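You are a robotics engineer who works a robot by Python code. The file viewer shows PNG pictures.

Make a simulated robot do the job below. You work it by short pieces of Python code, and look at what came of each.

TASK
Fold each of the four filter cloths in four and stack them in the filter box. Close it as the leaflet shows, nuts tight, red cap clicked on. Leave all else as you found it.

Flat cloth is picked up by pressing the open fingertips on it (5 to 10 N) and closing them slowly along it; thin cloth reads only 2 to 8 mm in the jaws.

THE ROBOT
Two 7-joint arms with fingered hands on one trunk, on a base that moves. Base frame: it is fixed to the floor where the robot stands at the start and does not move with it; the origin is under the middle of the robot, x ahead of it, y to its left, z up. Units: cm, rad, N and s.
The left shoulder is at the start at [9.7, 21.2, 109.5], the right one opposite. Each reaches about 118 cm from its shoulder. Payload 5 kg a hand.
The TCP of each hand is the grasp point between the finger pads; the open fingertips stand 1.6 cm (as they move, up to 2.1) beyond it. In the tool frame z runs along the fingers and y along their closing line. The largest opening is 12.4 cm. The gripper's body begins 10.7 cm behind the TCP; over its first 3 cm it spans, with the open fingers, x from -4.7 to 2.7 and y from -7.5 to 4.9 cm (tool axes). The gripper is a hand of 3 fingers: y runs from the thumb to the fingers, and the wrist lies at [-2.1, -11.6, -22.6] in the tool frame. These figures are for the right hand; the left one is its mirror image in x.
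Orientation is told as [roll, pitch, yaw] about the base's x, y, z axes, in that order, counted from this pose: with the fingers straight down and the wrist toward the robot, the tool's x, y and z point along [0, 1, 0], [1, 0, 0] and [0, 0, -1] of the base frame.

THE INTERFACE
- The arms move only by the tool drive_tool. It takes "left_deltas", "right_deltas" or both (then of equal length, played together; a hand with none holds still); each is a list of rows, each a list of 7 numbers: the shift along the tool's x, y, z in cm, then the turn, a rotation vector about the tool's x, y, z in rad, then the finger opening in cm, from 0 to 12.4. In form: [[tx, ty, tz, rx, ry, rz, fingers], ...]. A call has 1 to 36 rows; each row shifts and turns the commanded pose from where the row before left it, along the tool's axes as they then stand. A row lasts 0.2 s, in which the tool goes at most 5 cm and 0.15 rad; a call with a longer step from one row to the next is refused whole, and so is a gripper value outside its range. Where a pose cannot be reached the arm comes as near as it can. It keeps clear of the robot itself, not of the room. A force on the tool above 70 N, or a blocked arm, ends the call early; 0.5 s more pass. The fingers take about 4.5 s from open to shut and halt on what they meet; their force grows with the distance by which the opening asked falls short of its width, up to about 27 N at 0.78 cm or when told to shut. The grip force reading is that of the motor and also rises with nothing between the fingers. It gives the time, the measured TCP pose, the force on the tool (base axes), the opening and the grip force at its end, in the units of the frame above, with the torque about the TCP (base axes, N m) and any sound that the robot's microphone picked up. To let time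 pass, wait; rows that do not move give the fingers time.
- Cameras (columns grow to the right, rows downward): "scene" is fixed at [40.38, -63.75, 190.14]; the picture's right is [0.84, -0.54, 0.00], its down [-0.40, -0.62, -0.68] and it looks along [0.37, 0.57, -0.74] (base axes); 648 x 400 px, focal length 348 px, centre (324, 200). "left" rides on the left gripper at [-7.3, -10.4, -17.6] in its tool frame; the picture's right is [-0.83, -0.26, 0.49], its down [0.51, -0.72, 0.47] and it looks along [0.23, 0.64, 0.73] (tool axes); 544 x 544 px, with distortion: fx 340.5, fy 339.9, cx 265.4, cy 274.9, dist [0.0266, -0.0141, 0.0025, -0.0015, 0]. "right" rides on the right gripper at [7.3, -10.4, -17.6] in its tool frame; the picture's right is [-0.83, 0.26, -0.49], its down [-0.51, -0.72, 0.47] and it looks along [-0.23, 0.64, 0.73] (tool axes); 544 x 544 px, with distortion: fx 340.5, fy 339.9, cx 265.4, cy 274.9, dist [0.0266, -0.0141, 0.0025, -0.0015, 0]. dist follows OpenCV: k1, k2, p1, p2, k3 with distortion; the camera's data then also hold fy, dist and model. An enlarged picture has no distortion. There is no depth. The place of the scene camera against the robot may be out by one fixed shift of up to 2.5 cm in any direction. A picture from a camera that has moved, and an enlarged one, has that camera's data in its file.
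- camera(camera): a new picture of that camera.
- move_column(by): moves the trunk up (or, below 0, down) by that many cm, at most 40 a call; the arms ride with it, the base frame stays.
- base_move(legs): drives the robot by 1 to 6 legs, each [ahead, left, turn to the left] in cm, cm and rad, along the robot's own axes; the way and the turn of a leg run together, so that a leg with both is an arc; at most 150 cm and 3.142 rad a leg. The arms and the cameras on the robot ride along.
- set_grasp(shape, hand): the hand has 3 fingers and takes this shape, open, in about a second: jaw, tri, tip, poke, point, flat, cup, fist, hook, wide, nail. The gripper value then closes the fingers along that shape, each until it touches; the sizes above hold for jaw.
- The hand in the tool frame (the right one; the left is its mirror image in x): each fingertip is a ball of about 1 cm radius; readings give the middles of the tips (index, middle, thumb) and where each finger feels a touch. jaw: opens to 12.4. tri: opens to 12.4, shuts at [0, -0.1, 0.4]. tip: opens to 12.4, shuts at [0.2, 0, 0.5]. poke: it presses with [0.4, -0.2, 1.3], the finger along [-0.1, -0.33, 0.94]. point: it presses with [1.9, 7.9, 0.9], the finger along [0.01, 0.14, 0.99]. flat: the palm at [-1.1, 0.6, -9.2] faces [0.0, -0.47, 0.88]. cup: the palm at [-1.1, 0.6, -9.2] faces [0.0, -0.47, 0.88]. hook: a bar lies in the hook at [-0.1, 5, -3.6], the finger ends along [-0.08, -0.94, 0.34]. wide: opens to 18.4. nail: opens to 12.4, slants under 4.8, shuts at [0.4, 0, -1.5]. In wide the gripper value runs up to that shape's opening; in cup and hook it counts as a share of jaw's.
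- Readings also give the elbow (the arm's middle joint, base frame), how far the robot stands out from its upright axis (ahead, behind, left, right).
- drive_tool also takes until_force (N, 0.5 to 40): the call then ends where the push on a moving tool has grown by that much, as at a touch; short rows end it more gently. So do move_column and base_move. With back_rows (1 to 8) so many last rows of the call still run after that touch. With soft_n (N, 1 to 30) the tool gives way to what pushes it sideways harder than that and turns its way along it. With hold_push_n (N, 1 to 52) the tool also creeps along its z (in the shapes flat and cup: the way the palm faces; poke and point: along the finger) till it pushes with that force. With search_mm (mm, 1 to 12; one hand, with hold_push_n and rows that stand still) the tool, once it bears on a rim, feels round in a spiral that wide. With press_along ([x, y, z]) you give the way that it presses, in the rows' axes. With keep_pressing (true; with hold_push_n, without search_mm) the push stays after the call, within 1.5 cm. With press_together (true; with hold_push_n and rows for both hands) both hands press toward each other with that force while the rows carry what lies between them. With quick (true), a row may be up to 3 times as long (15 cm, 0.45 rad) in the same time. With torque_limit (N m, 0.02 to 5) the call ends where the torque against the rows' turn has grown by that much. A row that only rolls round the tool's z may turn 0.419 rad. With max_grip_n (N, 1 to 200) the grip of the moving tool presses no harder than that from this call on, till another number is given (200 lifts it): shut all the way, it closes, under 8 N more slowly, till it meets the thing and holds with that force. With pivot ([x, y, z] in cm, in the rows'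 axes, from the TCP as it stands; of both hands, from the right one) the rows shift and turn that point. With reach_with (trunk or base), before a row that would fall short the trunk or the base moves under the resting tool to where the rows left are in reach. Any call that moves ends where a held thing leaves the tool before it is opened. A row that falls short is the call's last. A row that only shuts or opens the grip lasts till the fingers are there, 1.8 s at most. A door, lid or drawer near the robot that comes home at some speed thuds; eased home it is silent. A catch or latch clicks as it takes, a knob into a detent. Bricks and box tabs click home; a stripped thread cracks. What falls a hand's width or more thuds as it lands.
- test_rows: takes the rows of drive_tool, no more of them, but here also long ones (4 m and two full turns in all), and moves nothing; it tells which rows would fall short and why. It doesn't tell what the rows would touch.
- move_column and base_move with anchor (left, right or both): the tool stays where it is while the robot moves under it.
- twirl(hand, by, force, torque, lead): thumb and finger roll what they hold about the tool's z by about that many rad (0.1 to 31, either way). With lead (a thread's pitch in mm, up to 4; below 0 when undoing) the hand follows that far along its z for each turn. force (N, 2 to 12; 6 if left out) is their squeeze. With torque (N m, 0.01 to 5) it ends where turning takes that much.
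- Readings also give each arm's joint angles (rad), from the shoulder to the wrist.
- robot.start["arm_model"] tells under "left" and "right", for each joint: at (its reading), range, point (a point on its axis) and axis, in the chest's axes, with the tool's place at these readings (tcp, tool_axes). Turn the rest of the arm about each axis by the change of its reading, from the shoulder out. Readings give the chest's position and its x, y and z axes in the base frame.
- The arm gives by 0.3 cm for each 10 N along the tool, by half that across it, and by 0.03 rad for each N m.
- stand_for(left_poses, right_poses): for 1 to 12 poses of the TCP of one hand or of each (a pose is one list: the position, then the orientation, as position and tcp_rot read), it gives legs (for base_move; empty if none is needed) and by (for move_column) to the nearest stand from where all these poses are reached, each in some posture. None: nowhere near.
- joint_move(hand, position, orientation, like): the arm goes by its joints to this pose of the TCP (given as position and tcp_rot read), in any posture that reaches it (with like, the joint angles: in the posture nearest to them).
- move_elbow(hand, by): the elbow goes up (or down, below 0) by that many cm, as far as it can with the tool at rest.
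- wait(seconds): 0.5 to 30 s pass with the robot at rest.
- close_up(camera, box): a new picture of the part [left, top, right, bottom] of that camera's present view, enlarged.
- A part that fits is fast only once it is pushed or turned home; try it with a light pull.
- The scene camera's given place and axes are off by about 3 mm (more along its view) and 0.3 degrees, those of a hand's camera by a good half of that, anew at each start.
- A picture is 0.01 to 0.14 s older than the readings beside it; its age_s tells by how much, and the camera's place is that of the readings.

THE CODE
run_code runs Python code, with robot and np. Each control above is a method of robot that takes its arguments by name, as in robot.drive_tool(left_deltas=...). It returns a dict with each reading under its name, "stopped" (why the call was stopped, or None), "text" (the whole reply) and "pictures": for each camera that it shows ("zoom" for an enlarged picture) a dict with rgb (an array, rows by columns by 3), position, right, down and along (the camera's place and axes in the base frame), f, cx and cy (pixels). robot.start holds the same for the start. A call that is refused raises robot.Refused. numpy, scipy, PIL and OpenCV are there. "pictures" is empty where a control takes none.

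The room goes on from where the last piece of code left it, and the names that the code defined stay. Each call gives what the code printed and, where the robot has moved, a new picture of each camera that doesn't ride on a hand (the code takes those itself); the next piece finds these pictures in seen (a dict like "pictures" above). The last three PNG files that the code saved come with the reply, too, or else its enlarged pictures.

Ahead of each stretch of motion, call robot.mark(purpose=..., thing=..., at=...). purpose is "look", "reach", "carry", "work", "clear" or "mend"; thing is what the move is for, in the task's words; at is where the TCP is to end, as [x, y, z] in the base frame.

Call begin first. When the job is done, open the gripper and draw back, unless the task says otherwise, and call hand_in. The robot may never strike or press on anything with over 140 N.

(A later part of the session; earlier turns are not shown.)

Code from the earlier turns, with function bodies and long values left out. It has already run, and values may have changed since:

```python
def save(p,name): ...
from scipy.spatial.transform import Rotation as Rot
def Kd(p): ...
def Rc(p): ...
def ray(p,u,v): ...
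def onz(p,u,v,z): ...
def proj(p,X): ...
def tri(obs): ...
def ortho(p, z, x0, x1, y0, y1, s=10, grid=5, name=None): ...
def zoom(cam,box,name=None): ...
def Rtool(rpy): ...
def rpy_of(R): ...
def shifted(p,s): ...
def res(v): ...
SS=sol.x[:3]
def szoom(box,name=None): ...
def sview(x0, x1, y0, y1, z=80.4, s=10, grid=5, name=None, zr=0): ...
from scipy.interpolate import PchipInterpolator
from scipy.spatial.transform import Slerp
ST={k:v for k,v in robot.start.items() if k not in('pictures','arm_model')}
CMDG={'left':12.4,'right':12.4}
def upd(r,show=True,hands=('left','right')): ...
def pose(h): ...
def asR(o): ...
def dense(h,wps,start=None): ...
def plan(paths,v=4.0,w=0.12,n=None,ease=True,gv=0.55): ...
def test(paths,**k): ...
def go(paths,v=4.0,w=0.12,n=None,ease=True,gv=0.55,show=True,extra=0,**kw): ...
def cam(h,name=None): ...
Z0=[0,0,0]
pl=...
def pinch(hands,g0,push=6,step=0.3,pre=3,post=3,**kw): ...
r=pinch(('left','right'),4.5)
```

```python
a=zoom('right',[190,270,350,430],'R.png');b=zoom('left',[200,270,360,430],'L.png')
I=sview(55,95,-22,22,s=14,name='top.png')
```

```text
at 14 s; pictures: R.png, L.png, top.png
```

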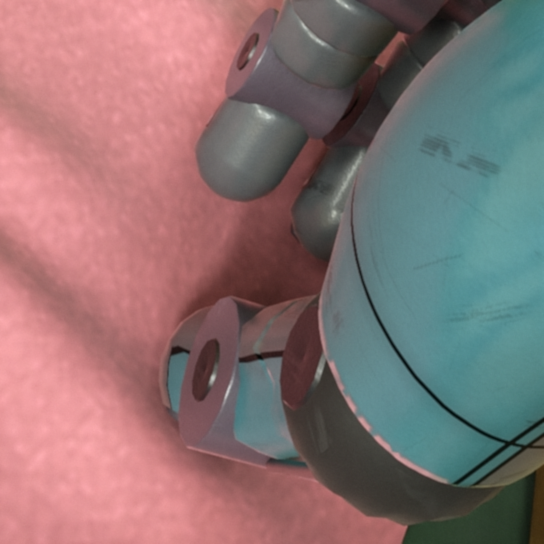

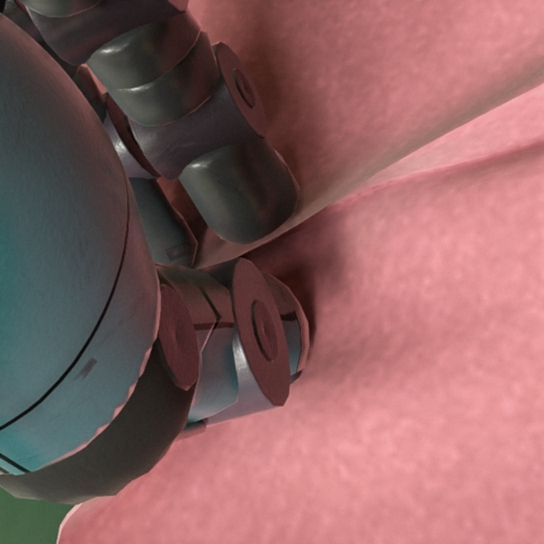

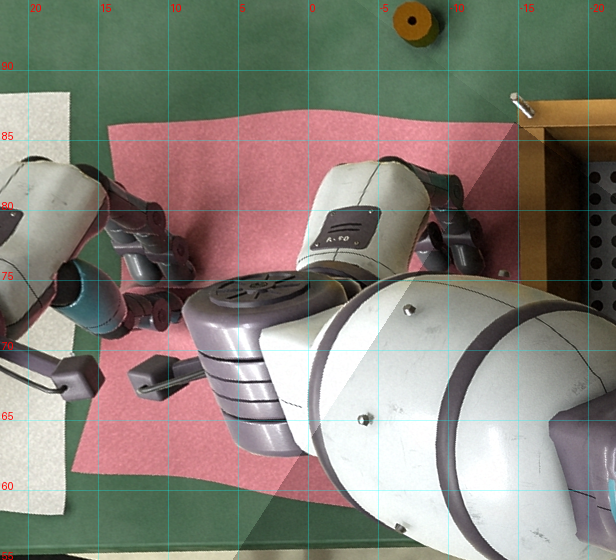

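```python
robot.mark(purpose='mend',thing='pink filter cloth',at=[71.9,-10.5,81.6])
CMDG['right']=1.56
r=go({'right':[([73.8,-10.5,82.8],[0,-0.015,0],2.6),([71.9,-10.5,82.8],[0,-0.03,0],4.5)]},v=1.0,ease=False,extra=1)
r=go({'right':[([71.9,-10.5,81.2],[0,-0.03,0])]},v=0.4,ease=False,until_force=3)
print(ST['right_fingertips'],ST.get('right_touch'))
r=pinch(('right',),4.5,push=7)
print(r['text'])
R1=cam('right','R.png')
```

```text
t 16.1 stopped: None
  right [71.94, -10.55, 82.6] [-0.003, -0.03, -0.002] F [-0.2, -0.2, 0.1] T [0.02, -0.02, 0.01] w 4.41 gf 0.0
   | left_touch: [-, -, [-0.49, -2.6, 1.57]]
t 17.5 stopped: stopped in row 4 (right hand): the force on the tool changed by as much as was asked; the commanded pose now lies on the row's line, as far along as the tool got
  right [71.9, -10.44, 81.62] [-0.002, -0.028, -0.002] F [0.2, 0.0, 0.1] T [0.01, 0.02, 0.0] w 4.45 gf 0.0
[[0.73, 3.25, 0.44], [-1.48, 3.18, 0.5], [0.02, -3.25, 0.35]] [[1.44, 1.99, 1.73], None, [0.43, -2.31, 1.61]]
t 25.2 stopped: stopped in row 21 (right hand): the held thing left the tool; the commanded pose is now the measured one
  right [72.02, -10.46, 81.56] [0.008, -0.04, -0.002] F [1.3, -0.2, 5.9] T [-0.03, -0.02, 0.01] w 0.0 gf 6.6
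   | left_mean force: [-0.1, -0.19, -0.06]
   | right_mean force: [0.56, -0.15, 6.64]
   | right_touch: [-, -, [0.15, -0.53, 1.09]]
time: 25.2
left_position: [74.09, 9.5, 81.75]
left_tcp_rot: [-0.003, 0.002, -0.002]
left_force: [-0.1, -0.1, 0.0]
left_mean force: [-0.1, -0.19, -0.06]
left_wrist_torque: [0.0, -0.01, 0.01]
left_grip_width: 1.82
left_grasp_force: 0.0
left_shape: jaw
left_fingertips: [[-0.95, 1.81, 0.46], [1.46, 1.84, 0.47], [0.02, -1.96, 0.41]]
left_joint angles: [1.799, 0.752, -1.213, 2.051, 0.752, -1.525, 1.176]
left_elbow: [44.59, 51.4, 96.3]
right_position: [72.02, -10.46, 81.56]
right_tcp_rot: [0.008, -0.04, -0.002]
right_force: [1.3, -0.2, 5.9]
right_mean force: [0.56, -0.15, 6.64]
right_wrist_torque: [-0.03, -0.02, 0.01]
right_grip_width: 0.0
right_grasp_force: 6.6
right_shape: jaw
right_fingertips: [[0.96, 0.92, 0.59], [-1.45, 0.66, 0.41], [-0.07, -0.6, 0.43]]
right_touch: [-, -, [0.15, -0.53, 1.09]]
right_joint angles: [-0.588, 2.405, 1.005, 2.131, 0.878, -1.089, 1.648]
right_elbow: [45.52, -51.09, 120.8]
right joints allow a turn about the tool's z of: [0.873, -0.873]
trunk travel left (down, up): [-28.4, 28.0]
robot x, y, heading: [-0.25, 0.15, -0.001]
stands out: [81.0, 30.0, 60.0, 60.0]
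chest position: [8.05, 0.03, 110.67]
chest axes: [[0.812, 0.0001, -0.5836], [-0.0002, 1.0, -0.0001], [0.5836, 0.0002, 0.812]]
stopped in row 21 (right hand): the held thing left the tool; the commanded pose is now the measured one
at 25 s; pictures: scene, R.png
```

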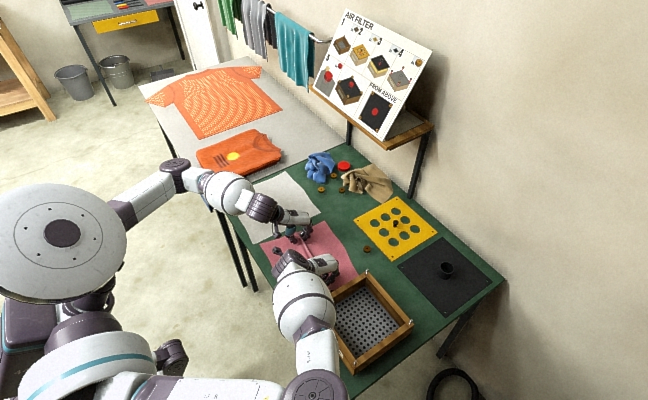

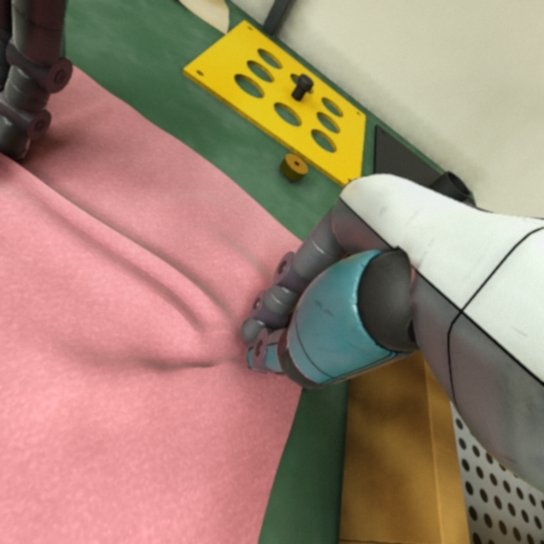

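```python
a=zoom('right',[170,250,350,430],'R.png');b=cam('left','L.png')
I=sview(52,95,-22,22,s=14,name='top.png')
```

```text
at 26 s; pictures: R.png, L.png, top.png
```

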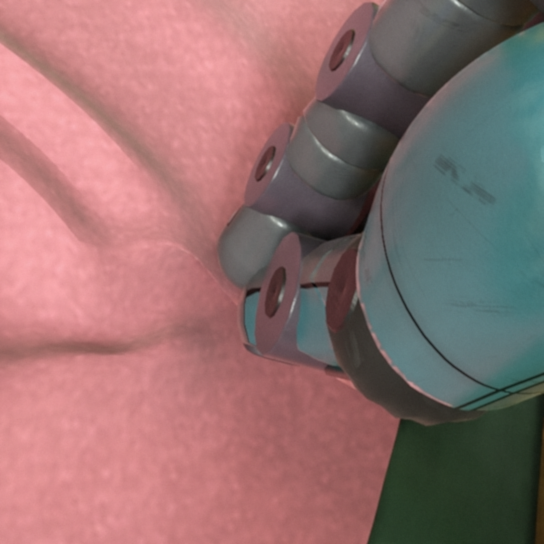

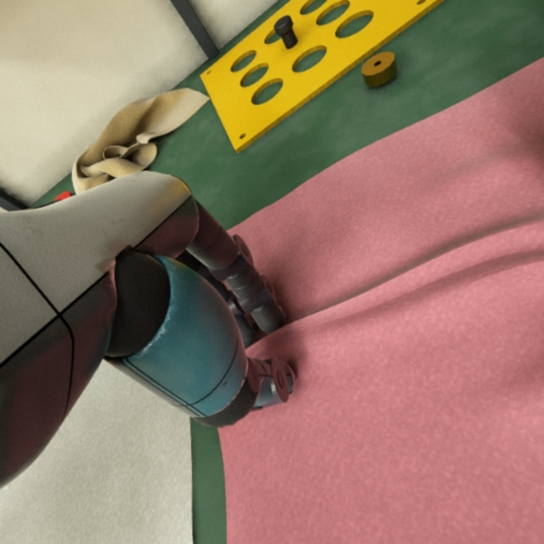

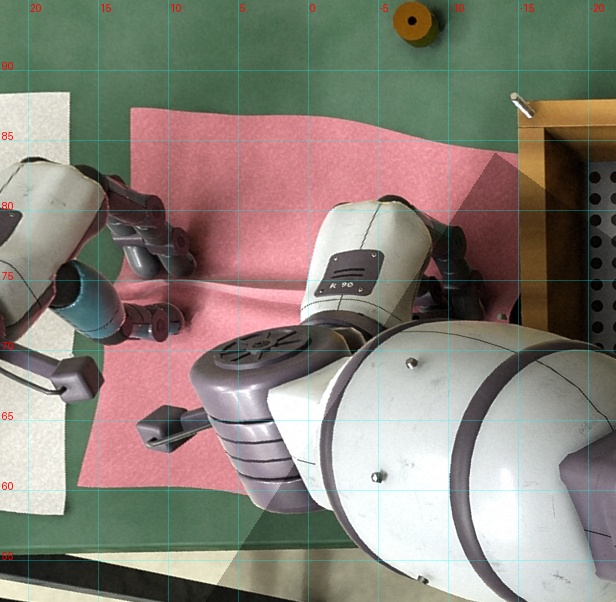

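```python
robot.mark(purpose='work',thing='pink filter cloth',at=[73,-10.5,86])
r=robot.drive_tool(left_deltas=[[0,0,0,0,0,0,0]]*4); CMDG['left']=0; upd(r,hands=('left',)); print(r['left_fingertips'])
r=go({'left':[([74.1,9.5,85.5],Z0,0)],'right':[([73,-10.5,85.5],Z0,0)]},v=0.8,ease=False)
print(ST['left_fingertips'],ST['right_fingertips'])
L1=cam('left','L.png');R1=cam('right','R.png')
```

```text
t 27.7 stopped: None
  left [74.1, 9.48, 81.74] [-0.003, 0.002, -0.002] F [-0.2, 0.1, 0.2] T [-0.01, -0.01, 0.0] w 0.0 gf 26.7
   | left_mean force: [-0.08, -0.18, 0.51]
   | right_mean force: [0.18, 0.04, 4.58]
[[-0.98, 0.39, 0.51], [1.56, 0.27, 0.41], [0.08, -0.45, 0.33]]
t 29.4 stopped: None
  left [74.1, 9.46, 85.43] [-0.003, 0.003, -0.002] F [-0.2, 0.0, -0.3] T [0.0, -0.05, 0.0] w 0.0 gf 3.0
  right [72.99, -10.45, 85.34] [-0.002, -0.002, 0.0] F [-0.2, 0.2, 0.0] T [-0.04, -0.02, -0.03] w 0.0 gf 2.8
[[-0.92, 0.57, 0.5], [1.56, 0.49, 0.38], [0.21, -0.75, 0.27]] [[0.89, 0.67, 0.49], [-1.6, 0.48, 0.46], [-0.23, -0.64, 0.26]]
at 30 s; pictures: scene, L.png, R.png
```

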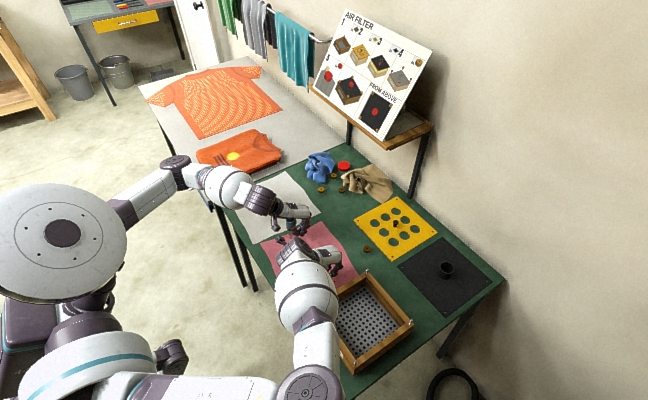

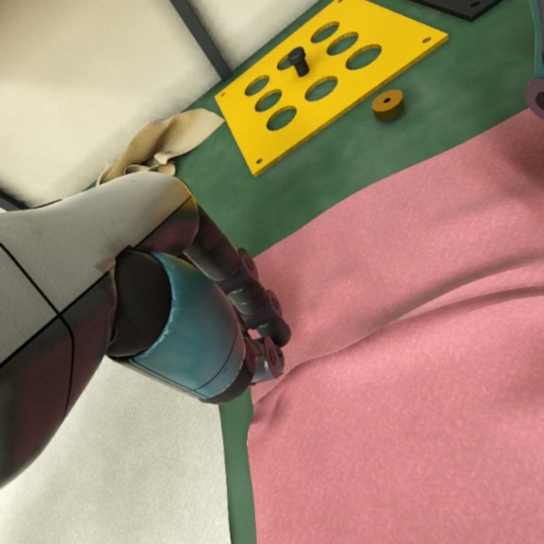

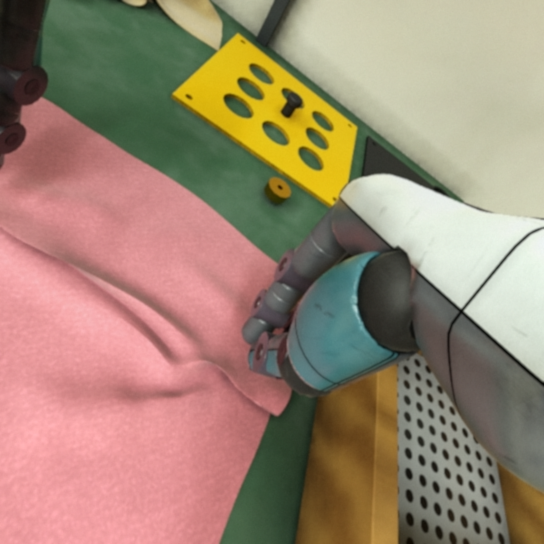

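```python
I=sview(52,95,-22,22,s=14,name='top.png')
ortho(L1,80.5,52,95,-22,22,s=14,name='L.png');ortho(R1,80.5,52,95,-22,22,s=14,name='R.png')
```

```text
at 30 s; pictures: top.png, L.png, R.png
```

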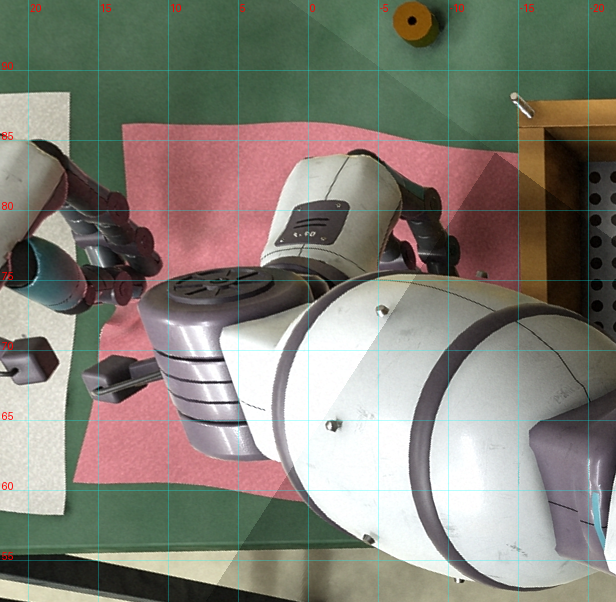

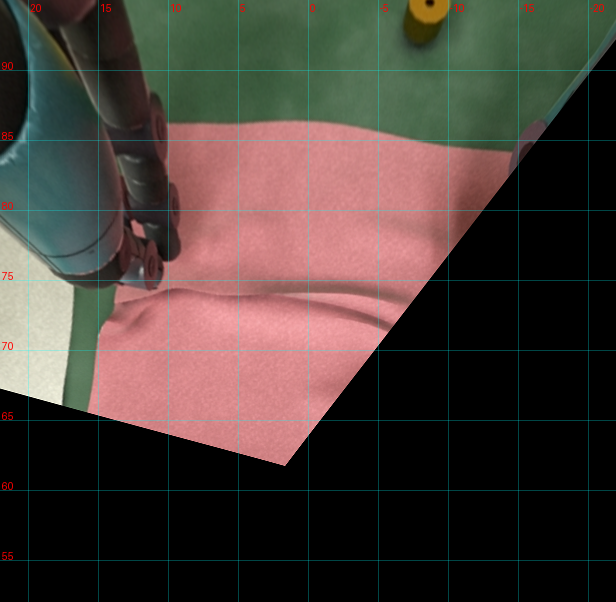

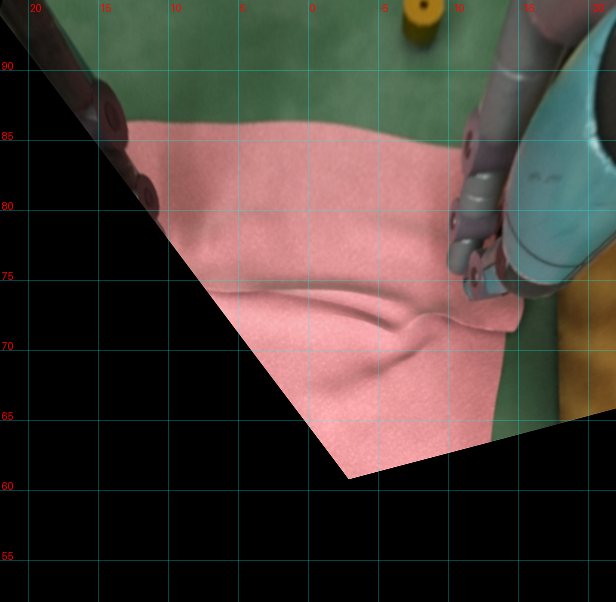

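```python
robot.mark(purpose='mend',thing='pink filter cloth',at=[71.6,-9.5,81.6])
RP=[0,-0.015,0]
r=go({'left':[([73.3,9.8,84.5],RP,5),([73.3,9.8,82.6],RP,8.5)],'right':[([71.6,-9.5,84.5],RP,5),([71.6,-9.5,82.6],RP,8.5)]},v=2,ease=False,extra=1)
print(ST['left_fingertips'],ST['right_fingertips'])
def pinch(hands,g0,push=6,step=0.4,pre=4,post=3,**kw):
    gs=[g0]*pre+list(np.arange(g0-step,0,-step))+[0]*post
    for k in range(4):
        rows=[[0,0,0,0,0,0,float(g)] for g in gs]
        r=robot.drive_tool(**{h+'_deltas':rows for h in hands},hold_push_n=push,**kw)
        upd(r,hands=hands)
        for h in hands: print('   tips',r[h+'_fingertips'])
        if r['stopped'] and 'left the tool' in r['stopped']:
            import re
            i=int(re.search(r'row (\d+)',r['stopped']).group(1))
            if gs[i-1]==0 and i>=len(gs)-1: break
            gs=gs[i:] if len(gs[i:])>=2 else [0,0]
        else: break
    for h in hands: CMDG[h]=0
    return r
r=go({'left':[([73.3,9.8,81.65],RP)],'right':[([71.6,-9.5,81.55],RP)]},v=0.5,ease=False)
r=pinch(('left','right'),8.5)
L1=cam('left','L.png');R1=cam('right','R.png')
```

```text
t 34.1 stopped: None
  left [73.37, 9.81, 82.66] [0.005, -0.016, -0.002] F [-0.4, -0.1, -0.2] T [0.0, -0.07, 0.02] w 8.02 gf 0.1
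  right [71.62, -9.57, 82.54] [0.005, -0.007, 0.0] F [-0.1, 0.2, 0.0] T [-0.04, -0.01, -0.02] w 7.33 gf 0.0
[[-0.86, 5.09, 0.55], [1.45, 5.1, 0.53], [0.01, -5.19, 0.44]] [[0.86, 4.78, 0.44], [-1.58, 4.8, 0.5], [0.03, -4.94, 0.44]]
t 35.1 stopped: None
  left [73.31, 9.83, 81.68] [0.0, -0.016, 0.005] F [0.1, 0.0, 1.6] T [-0.01, 0.04, 0.01] w 8.36 gf 0.1
  right [71.6, -9.44, 81.57] [0.0, -0.014, 0.0] F [0.0, -0.3, 0.0] T [0.02, 0.0, 0.02] w 8.55 gf 0.0
t 37.1 stopped: stopped in row 6 (right hand): the held thing left the tool; the commanded pose is now the measured one
  left [73.26, 9.84, 81.67] [-0.002, -0.007, 0.003] F [-0.7, -0.3, 0.8] T [0.04, -0.02, 0.03] w 5.17 gf 7.9
  right [71.68, -9.4, 81.48] [-0.001, -0.009, 0.0] F [0.0, -0.3, 0.2] T [0.04, -0.05, 0.02] w 8.02 gf 0.1
   | left_mean force: [-0.23, -0.31, 4.96]
   | left_touch: [-, -, [-0.54, -3.48, 1.45]]
   | right_mean force: [0.09, -0.07, 5.16]
   | right_touch: [-, [-1.05, 4.76, 1.59], -]
   tips [[-0.86, 3.41, 0.49], [1.46, 3.73, 0.44], [-0.06, -3.1, 0.25]]
   tips [[0.95, 4.74, 0.52], [-1.62, 4.75, 0.54], [-0.01, -5.5, 0.32]]
t 39.5 stopped: stopped in row 3 (left hand): the held thing left the tool; the commanded pose is now the measured one
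  left [73.31, 9.81, 81.67] [-0.002, -0.007, 0.003] F [0.3, 0.1, 4.2] T [-0.01, 0.09, 0.01] w 6.99 gf 0.1
  right [71.73, -9.42, 81.53] [-0.001, -0.007, 0.0] F [0.1, -0.2, 1.8] T [0.02, 0.05, 0.01] w 6.76 gf 0.1
   | left_mean force: [-0.69, -0.03, 3.57]
   | right_mean force: [-0.58, 0.05, 5.53]
   tips [[-0.89, 4.75, 0.5], [1.59, 4.45, 0.55], [0.05, -4.77, 0.38]]
   tips [[0.89, 4.24, 0.49], [-1.54, 4.28, 0.56], [0.11, -4.78, 0.44]]
t 40.6 stopped: stopped in row 1 (right hand): the held thing left the tool; the commanded pose is now the measured one
  left [73.28, 9.73, 81.65] [-0.002, -0.003, 0.003] F [-0.7, 0.2, 2.3] T [-0.02, 0.04, 0.0] w 6.46 gf 0.1
  right [71.77, -9.37, 81.49] [-0.001, -0.011, 0.0] F [0.2, -0.1, 3.1] T [-0.03, -0.07, -0.02] w 6.31 gf 0.0
   | right_touch: [-, -, [0.49, -5.33, 1.54]]
   tips [[-0.78, 4.17, 0.48], [1.67, 4.15, 0.48], [0.1, -4.17, 0.32]]
   tips [[0.99, 4.05, 0.52], [-1.59, 3.96, 0.58], [0.05, -4.72, 0.36]]
t 46.9 stopped: stopped in row 2 (right hand): the held thing left the tool; the commanded pose is now the measured one
  left [73.23, 9.78, 81.69] [-0.002, -0.005, 0.003] F [-0.3, -0.1, 0.3] T [0.01, -0.01, 0.01] w 6.46 gf 0.0
  right [71.81, -9.35, 81.53] [0.0, -0.011, 0.0] F [0.1, 0.2, 4.6] T [0.0, -0.07, -0.01] w 5.43 gf 0.0
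   | left_mean force: [0.29, 0.59, 6.19]
   | right_mean force: [0.26, 0.01, 5.02]
   | right_touch: [-, -, [0.47, -4.2, 1.57]]
   tips [[-0.78, 4.17, 0.48], [1.67, 4.15, 0.48], [-0.15, -4.42, 0.36]]
   tips [[0.91, 4.17, 0.6], [-1.5, 3.52, 0.56], [-0.01, -3.67, 0.3]]
at 47 s; pictures: scene, L.png, R.png
```

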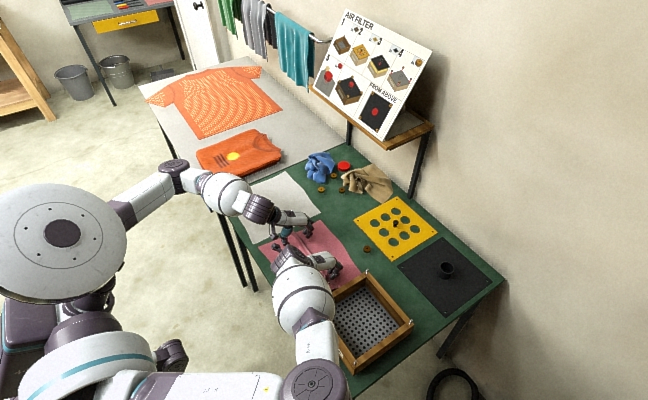

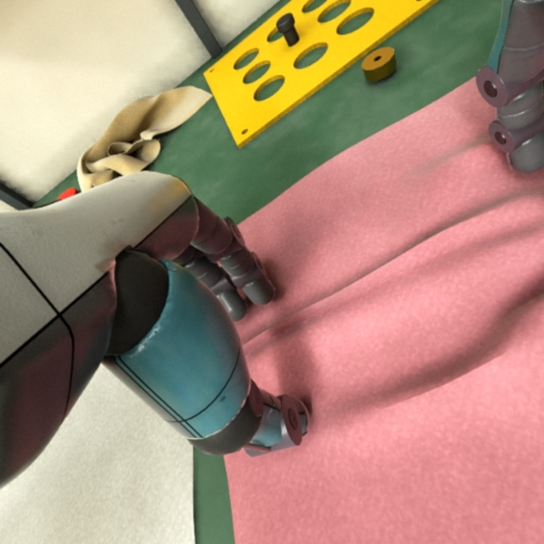

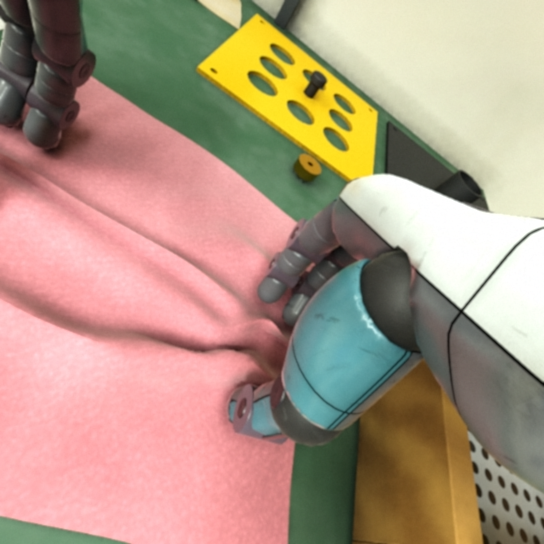

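```python
rows=[[0,0,0,0,0,0,0]]*4
r=robot.drive_tool(left_deltas=rows,right_deltas=rows,hold_push_n=6); upd(r); CMDG.update(left=0,right=0)
print(r['left_fingertips'],r['right_fingertips'])
L1=cam('left','L.png');R1=cam('right','R.png')
```

```text
t 53.5 stopped: None
  left [73.27, 9.77, 81.82] [-0.004, -0.009, 0.003] F [-0.1, 0.8, 6.6] T [-0.05, 0.05, -0.02] w 0.0 gf 27.7
  right [71.76, -9.26, 81.66] [-0.001, -0.009, 0.001] F [-1.1, 0.5, 6.2] T [0.0, 0.01, 0.0] w 0.0 gf 27.1
   | left_mean force: [-0.26, -0.02, 5.79]
   | left_touch: [-, -, [-0.49, -1.86, 1.85]]
   | right_mean force: [-1.15, 0.57, 6.22]
[[-0.96, 0.5, 0.59], [1.48, -0.01, 0.41], [-0.08, -1.24, 0.47]] [[0.76, 0.24, 0.52], [-1.58, 0.3, 0.51], [-0.17, -1.41, 0.35]]
at 54 s; pictures: scene, L.png, R.png
```

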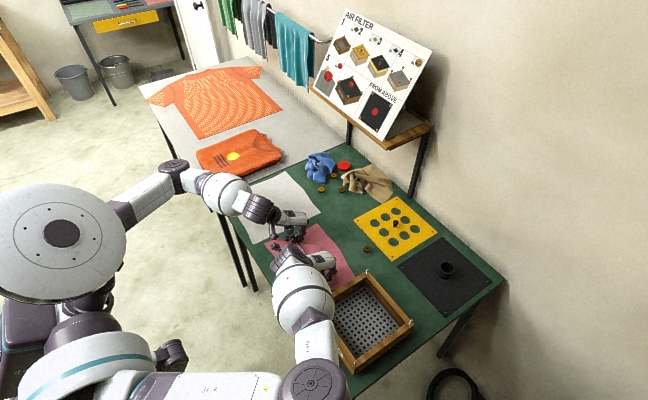

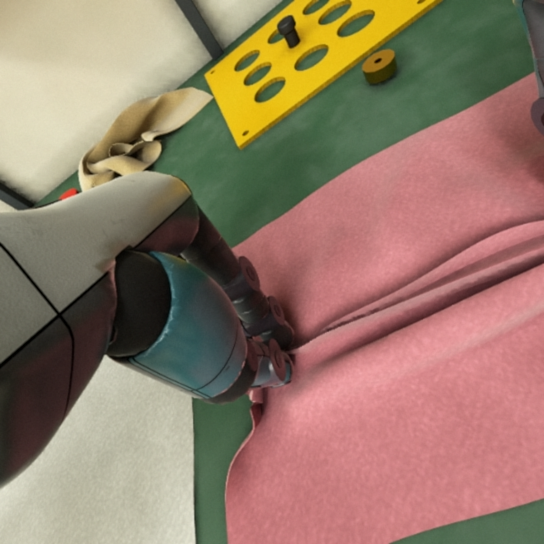

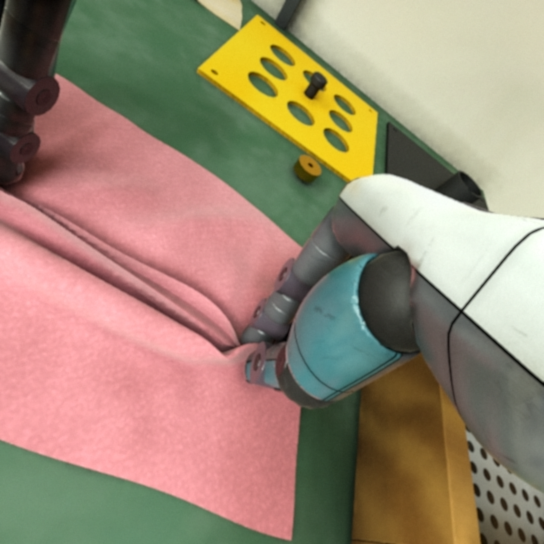

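```python
robot.mark(purpose='work',thing='pink filter cloth',at=[78,-9.5,98])
r=go({'left':[([73.3,9.8,86],Z0,0),([78,9.8,98],Z0,0)],'right':[([72.3,-9.4,86],Z0,0),([78,-9.6,98],Z0,0)]},v=1.6)
print(ST['left_fingertips'],ST['right_fingertips'])
L1=cam('left','L.png');R1=cam('right','R.png');a=szoom([255,190,385,320],'top.png')
```

```text
t 56.7 stopped: None
  left [78.12, 9.81, 97.69] [0.002, 0.002, 0.004] F [-0.2, -0.1, -0.1] T [0.0, -0.04, 0.01] w 0.0 gf 27.2
  right [78.03, -9.69, 97.73] [0.004, 0.002, 0.0] F [-0.1, 0.0, -0.3] T [0.02, -0.02, 0.01] w 0.0 gf 26.6
[[-0.96, 0.5, 0.59], [1.48, -0.01, 0.41], [-0.08, -1.24, 0.47]] [[0.73, 0.34, 0.49], [-1.43, 0.22, 0.39], [-0.27, -1.3, 0.42]]
at 57 s; pictures: scene, L.png, R.png, top.png
```

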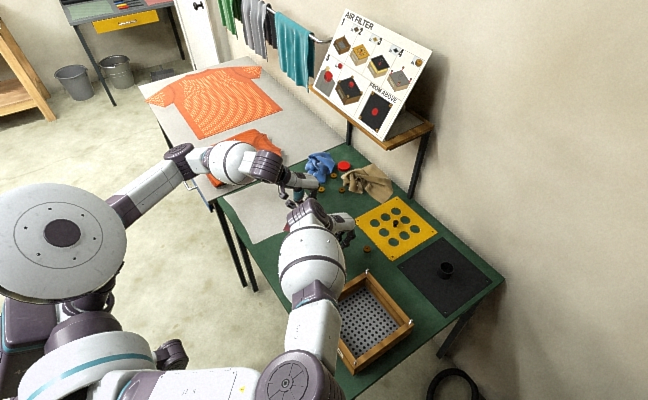

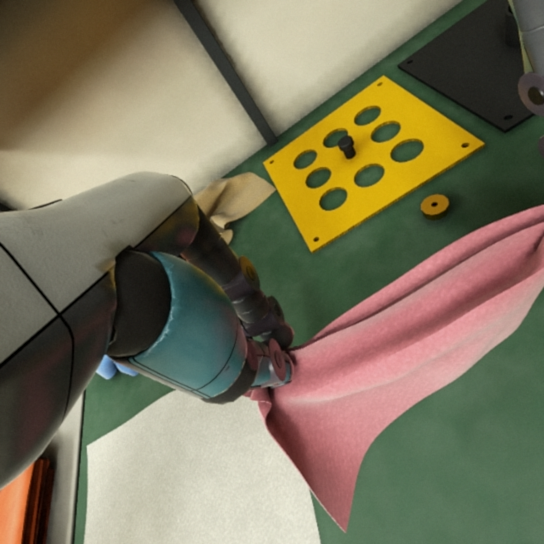

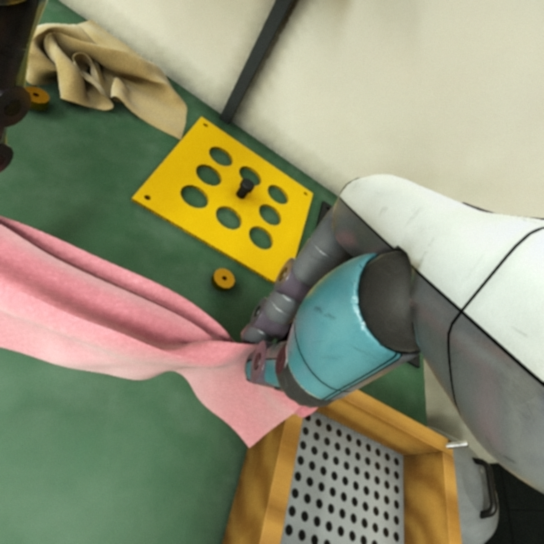

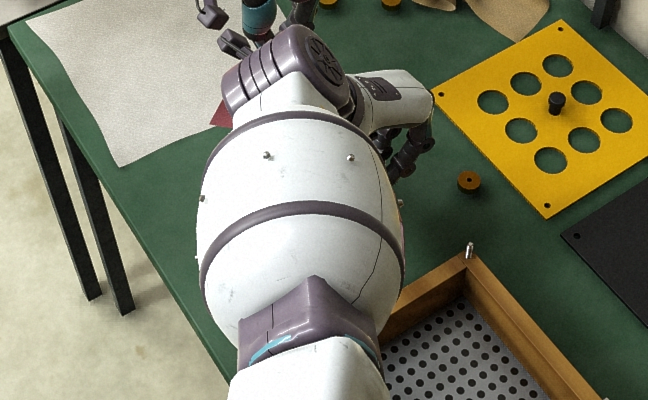

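```python
robot.mark(purpose='work',thing='pink filter cloth',at=[67,-10,83.4])
def both(lst,yl,yr):
    return {'left':[([x,yl,z],[0,p,0],g) for x,z,p,g in lst],'right':[([x,yr,z],[0,p,0],g) for x,z,p,g in lst]}
pl=both([(80,92,-0.1,0),(76,87.5,-0.3,0),(71,84.5,-0.5,0),(67,83.4,-0.55,0)],10.3,-9.7)
test(pl,v=1.6)
r=go(pl,v=1.6)
L1=cam('left','L.png');R1=cam('right','R.png')
```

```text
16 rows: every row is in reach
left fingertips at the last pose, as now bent (base frame): [[67.7, 9.3, 83.1], [67.2, 11.7, 83.0], [66.1, 10.2, 82.3]]
right fingertips at the last pose, as now bent (base frame): [[67.6, -9.1, 83.1], [67.4, -11.3, 83.1], [66.2, -10.0, 82.3]]
t 60.9 stopped: None
  left [66.95, 10.33, 83.4] [0.0, -0.545, -0.007] F [-0.3, -1.5, -0.4] T [-0.02, -0.07, 0.02] w 0.0 gf 27.1
  right [67.04, -9.79, 83.3] [-0.003, -0.55, -0.002] F [0.0, 1.5, -0.1] T [0.04, 0.01, 0.0] w 0.0 gf 27.1
at 61 s; pictures: scene, L.png, R.png
```

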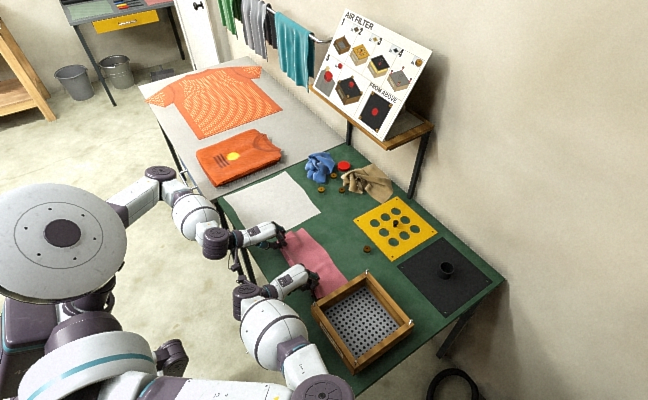

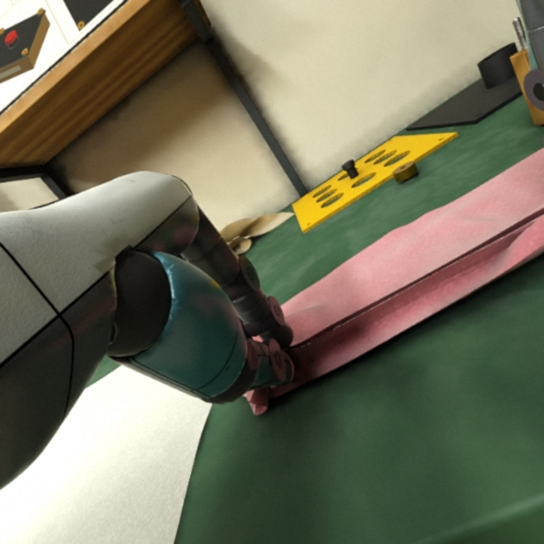

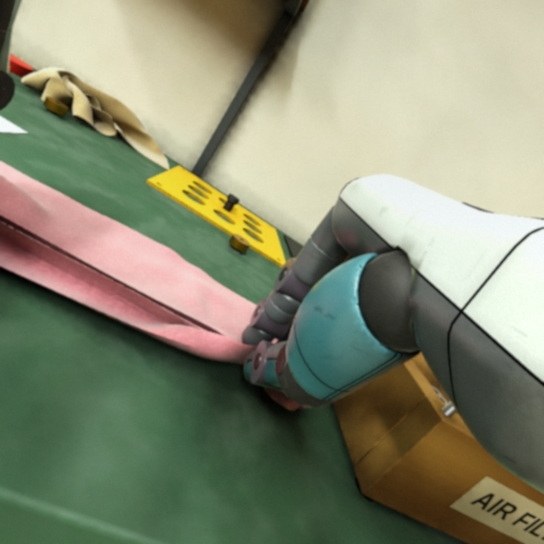

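```python
robot.mark(purpose='clear',thing='pink filter cloth',at=[58,-14,96])
r=go(both([(66.8,83.7,-0.55,2.5)],10.0,-9.6),ease=False,extra=1,show=False)
r=go({'left':[([62.5,10.3,85],[0,-0.5,0],3.5),([60,13,96],[0,-0.1,0],5)],'right':[([62.5,-9.7,85],[0,-0.5,0],3.5),([59,-12,96],[0,-0.1,0],5)]},v=2.5)
L1=cam('left','L.png');R1=cam('right','R.png');I=sview(52,95,-22,22,s=14,name='top.png')
```

```text
t 63.6 stopped: None
  left [63.49, 10.1, 84.45] [0.005, -0.512, -0.002] F [-0.1, 0.1, -0.2] T [-0.01, -0.03, -0.02] w 3.31 gf 0.0
  right [63.35, -9.61, 84.6] [0.002, -0.505, -0.003] F [0.2, -0.1, 0.0] T [0.03, 0.02, 0.02] w 3.38 gf 0.1
   | left hand out of reach, approached as far as the arm can: row 3 (row 3: joint 4 at its end (1 is at the shoulder); short by 1.3 cm and 0.017 rad)
   | right hand out of reach, approached as far as the arm can: row 3 (row 3: joint 4 at its end (1 is at the shoulder); short by 1.1 cm and 0.017 rad)
at 64 s; pictures: scene, L.png, R.png, top.png
```

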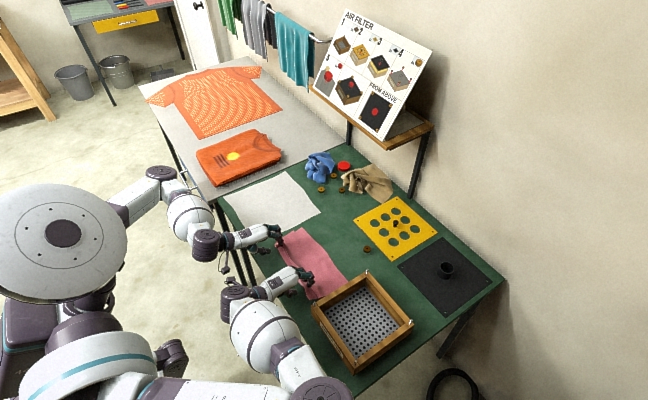

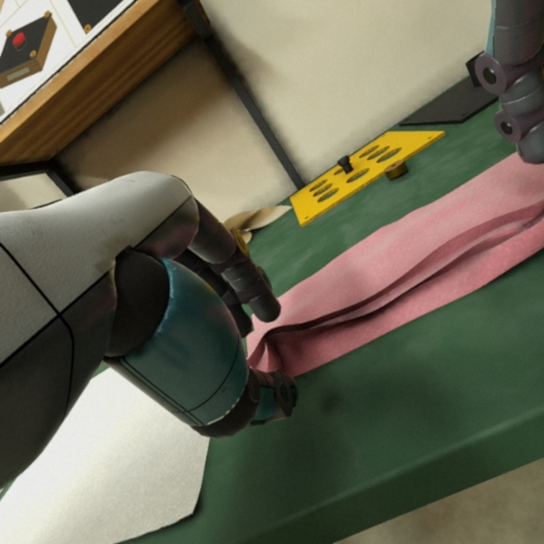

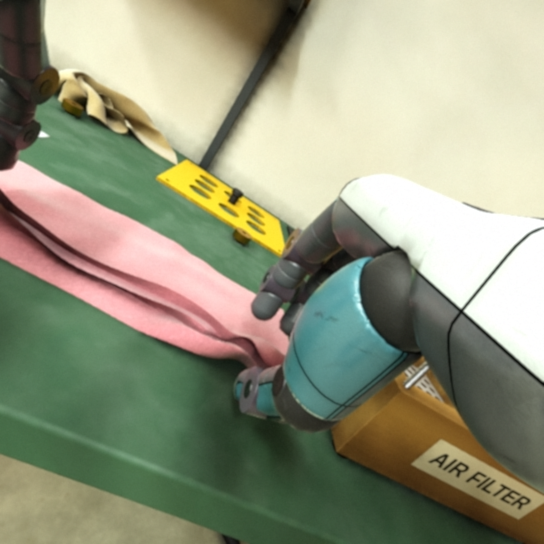

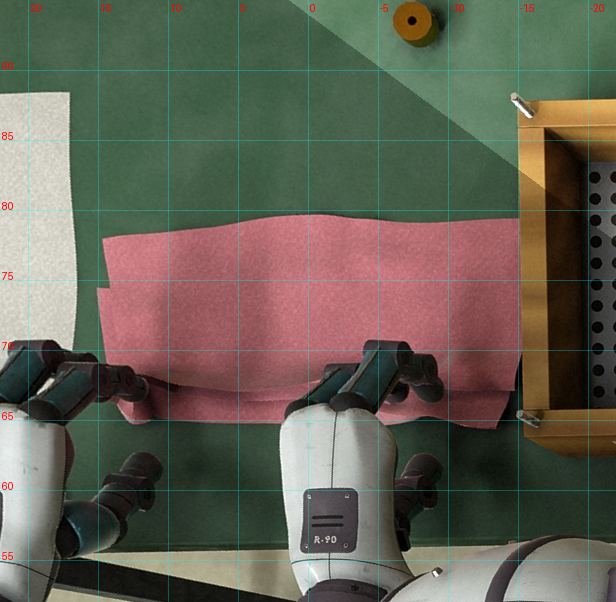

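```python
robot.mark(purpose='mend',thing='pink filter cloth',at=[73.6,-11.5,83])
CMDG.update(left=3.4,right=3.4)
r=go({'left':[([64.5,10.5,88.5],[0,-0.3,0],4.5),([69,11,90],[0,0.1,0],5.5)],'right':[([64.5,-10,88.5],[0,-0.3,0],4.5),([69,-11,90],[0,0.1,0],5.5)]},v=2.5)
L1=cam('left','L.png');R1=cam('right','R.png');I=sview(52,95,-22,22,s=14,name='top.png')
```

```text
t 65.4 stopped: None
  left [68.98, 11.03, 90.15] [0.0, 0.098, -0.005] F [-0.3, 0.1, 0.2] T [-0.02, -0.04, 0.0] w 5.28 gf 0.0
  right [68.98, -10.94, 90.05] [0.0, 0.103, 0.004] F [0.0, 0.2, -0.3] T [-0.04, -0.03, -0.02] w 5.36 gf 0.0
at 65 s; pictures: scene, L.png, R.png, top.png
```

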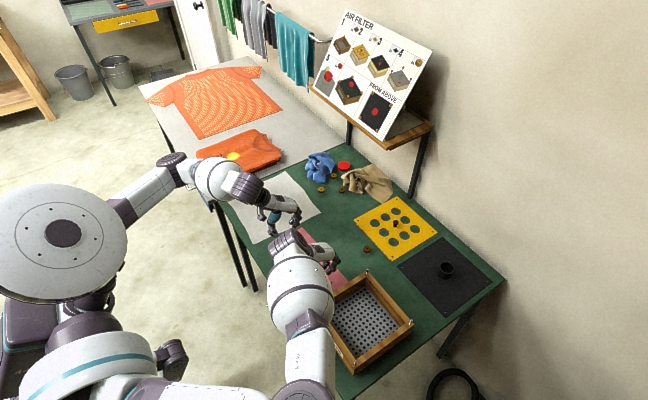

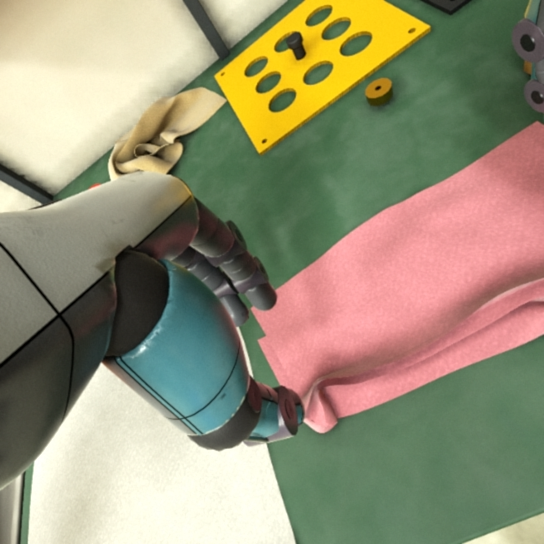

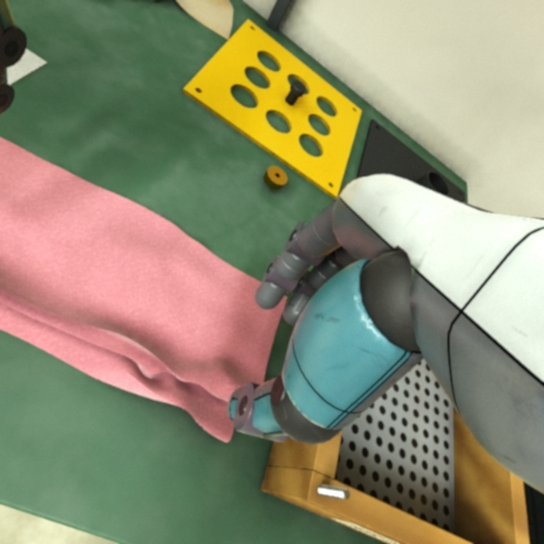

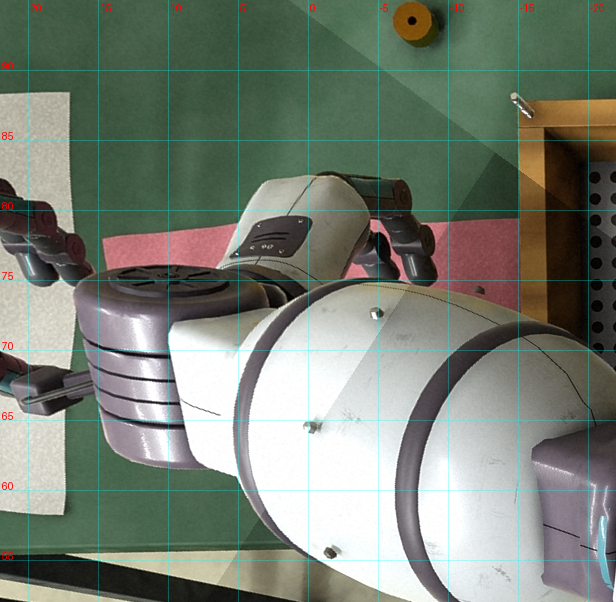

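```python
robot.mark(purpose='mend',thing='pink filter cloth',at=[81.7,-12,82.5])
RP=[0,0.25,0]
r=go({'left':[([73.3,11,85],RP,5.5),([73.75,11,82.65],RP)],'right':[([74.3,-12,85],RP,5.5),([74.75,-12,82.5],RP)]},v=1.8)
rows=plan({'left':[([80.75,11,82.65],RP)],'right':[([81.75,-12,82.5],RP)]},v=0.9)
for k in rows: rows[k]=[[0,0,0,0,0,0,5.5]]*3+rows[k]
r=upd(robot.drive_tool(**rows,hold_push_n=2.5))
L1=cam('left','L.png');R1=cam('right','R.png')
```

```text
t 67.3 stopped: None
  left [73.8, 11.0, 82.63] [0.004, 0.25, 0.002] F [-0.3, 0.4, 1.2] T [-0.02, -0.08, 0.01] w 5.28 gf 0.1
  right [74.78, -12.02, 82.49] [0.0, 0.246, -0.004] F [0.1, 0.2, 0.1] T [-0.05, 0.02, -0.01] w 5.36 gf 0.0
t 70.5 stopped: None
  left [80.59, 11.1, 82.6] [-0.003, 0.246, 0.0] F [-1.5, -0.3, 6.4] T [0.0, -0.21, 0.0] w 5.55 gf 0.0
  right [81.47, -11.95, 82.43] [0.005, 0.244, 0.0] F [-1.5, 0.0, 7.2] T [0.04, -0.23, 0.0] w 5.47 gf 0.2
at 71 s; pictures: scene, L.png, R.png
```

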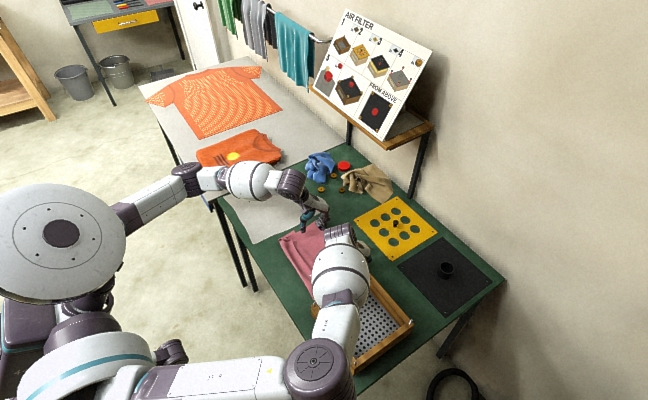

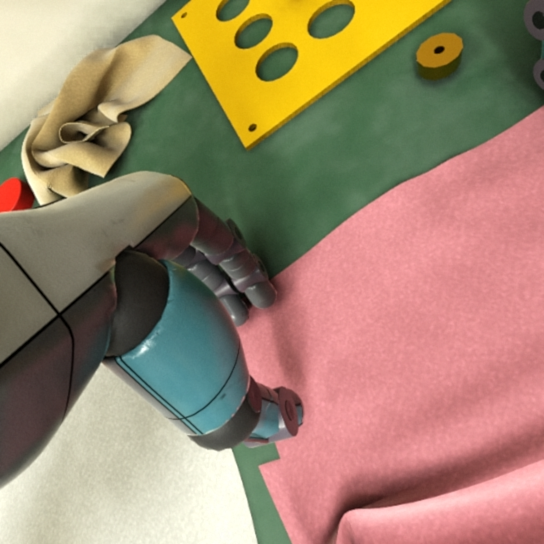

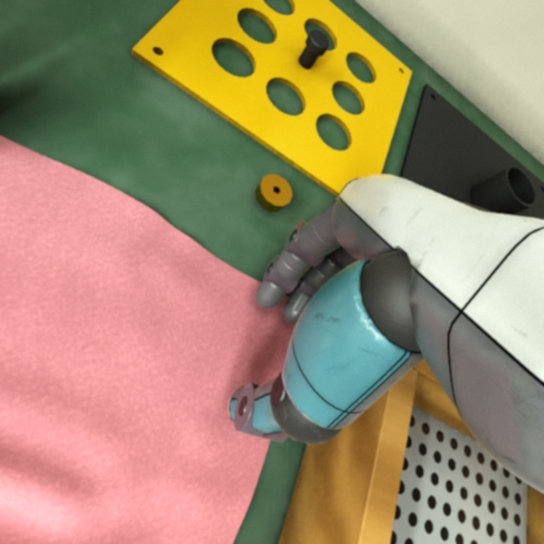

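```python
ortho(L1,80.5,60,95,-22,22,s=14,name='L.png');ortho(R1,80.5,60,95,-22,22,s=14,name='R.png');I=sview(52,95,-22,22,s=14,name='top.png')
```

```text
at 71 s; pictures: L.png, R.png, top.png
```

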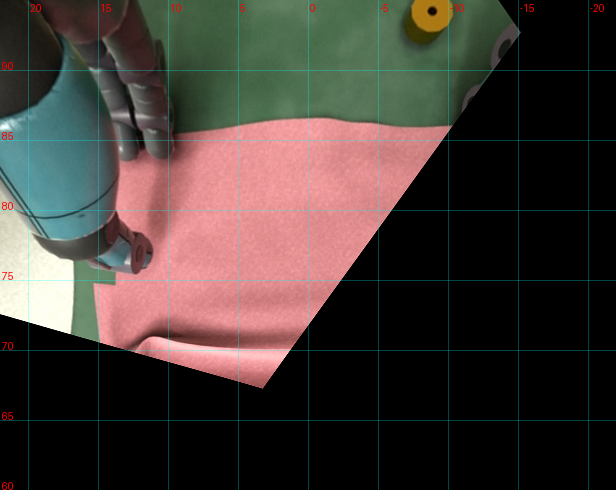

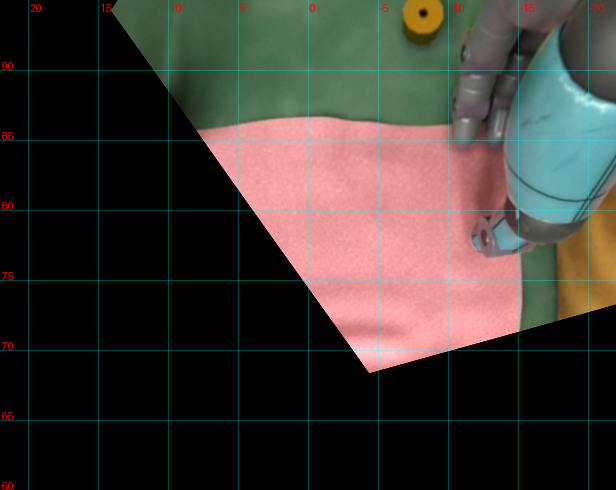

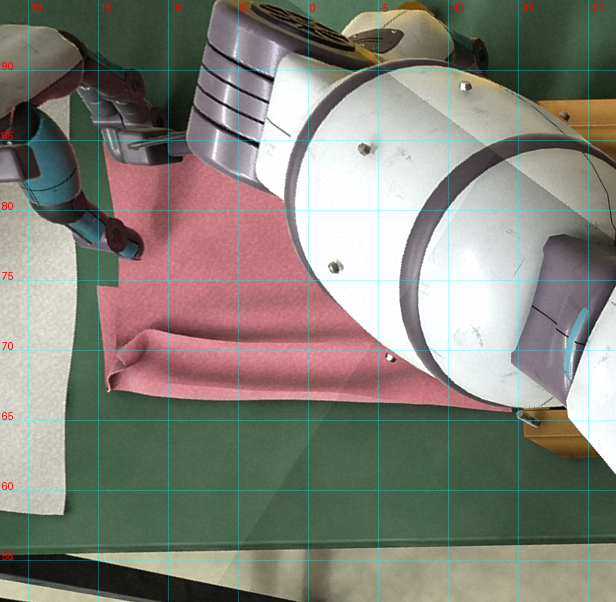

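```python
RP=[0,-0.012,0]
r=go({'left':[([80.4,11.0,81.7],RP,5.5)],'right':[([81.3,-11.9,81.55],RP,5.5)]},w=0.07,ease=False)
def shut(hands,g0,push=6,pre=3,post=3,**kw):
    rows=[[0,0,0,0,0,0,g0]]*pre+[[0,0,0,0,0,0,0]]*post
    r=robot.drive_tool(**{h+'_deltas':rows for h in hands},hold_push_n=push,**kw)
    upd(r,hands=hands)
    for h in hands: CMDG[h]=0; print('   tips',r[h+'_fingertips'])
    return r
r=shut(('left','right'),5.5)
L1=cam('left','L.png');R1=cam('right','R.png')
```

```text
t 71.9 stopped: None
  left [80.37, 10.99, 81.68] [-0.005, -0.007, 0.005] F [0.4, 0.6, 8.0] T [-0.05, 0.2, -0.02] w 5.59 gf 0.0
  right [81.32, -11.93, 81.5] [-0.005, -0.005, 0.002] F [-0.4, -0.1, 7.7] T [0.03, 0.12, 0.0] w 5.74 gf 8.1
   | left_touch: [-, -, [-0.49, -4.29, 1.61]]
   | right_touch: [-, -, [0.53, -4.29, 1.55]]
t 75.3 stopped: stopped in row 4 (right hand): the held thing left the tool; the commanded pose is now the measured one
  left [80.47, 11.06, 81.82] [-0.003, -0.005, 0.004] F [0.1, 0.2, 1.8] T [-0.05, 0.02, -0.04] w 0.0 gf 2.6
  right [81.56, -11.99, 81.57] [-0.001, -0.01, 0.002] F [0.2, 0.1, 4.7] T [0.02, 0.04, 0.02] w 0.0 gf 0.0
   | left_mean force: [-0.83, 0.15, 6.18]
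   | right_mean force: [0.13, -0.14, 5.68]
   | right_touch: [-, -, [0.19, -0.65, 1.2]]
   tips [[-0.95, 0.47, 0.61], [1.59, 0.36, 0.48], [0.05, -1.38, 0.52]]
   tips [[0.79, 1.09, 0.49], [-1.51, 0.46, 0.51], [-0.02, -0.57, 0.44]]
at 76 s; pictures: scene, L.png, R.png
```

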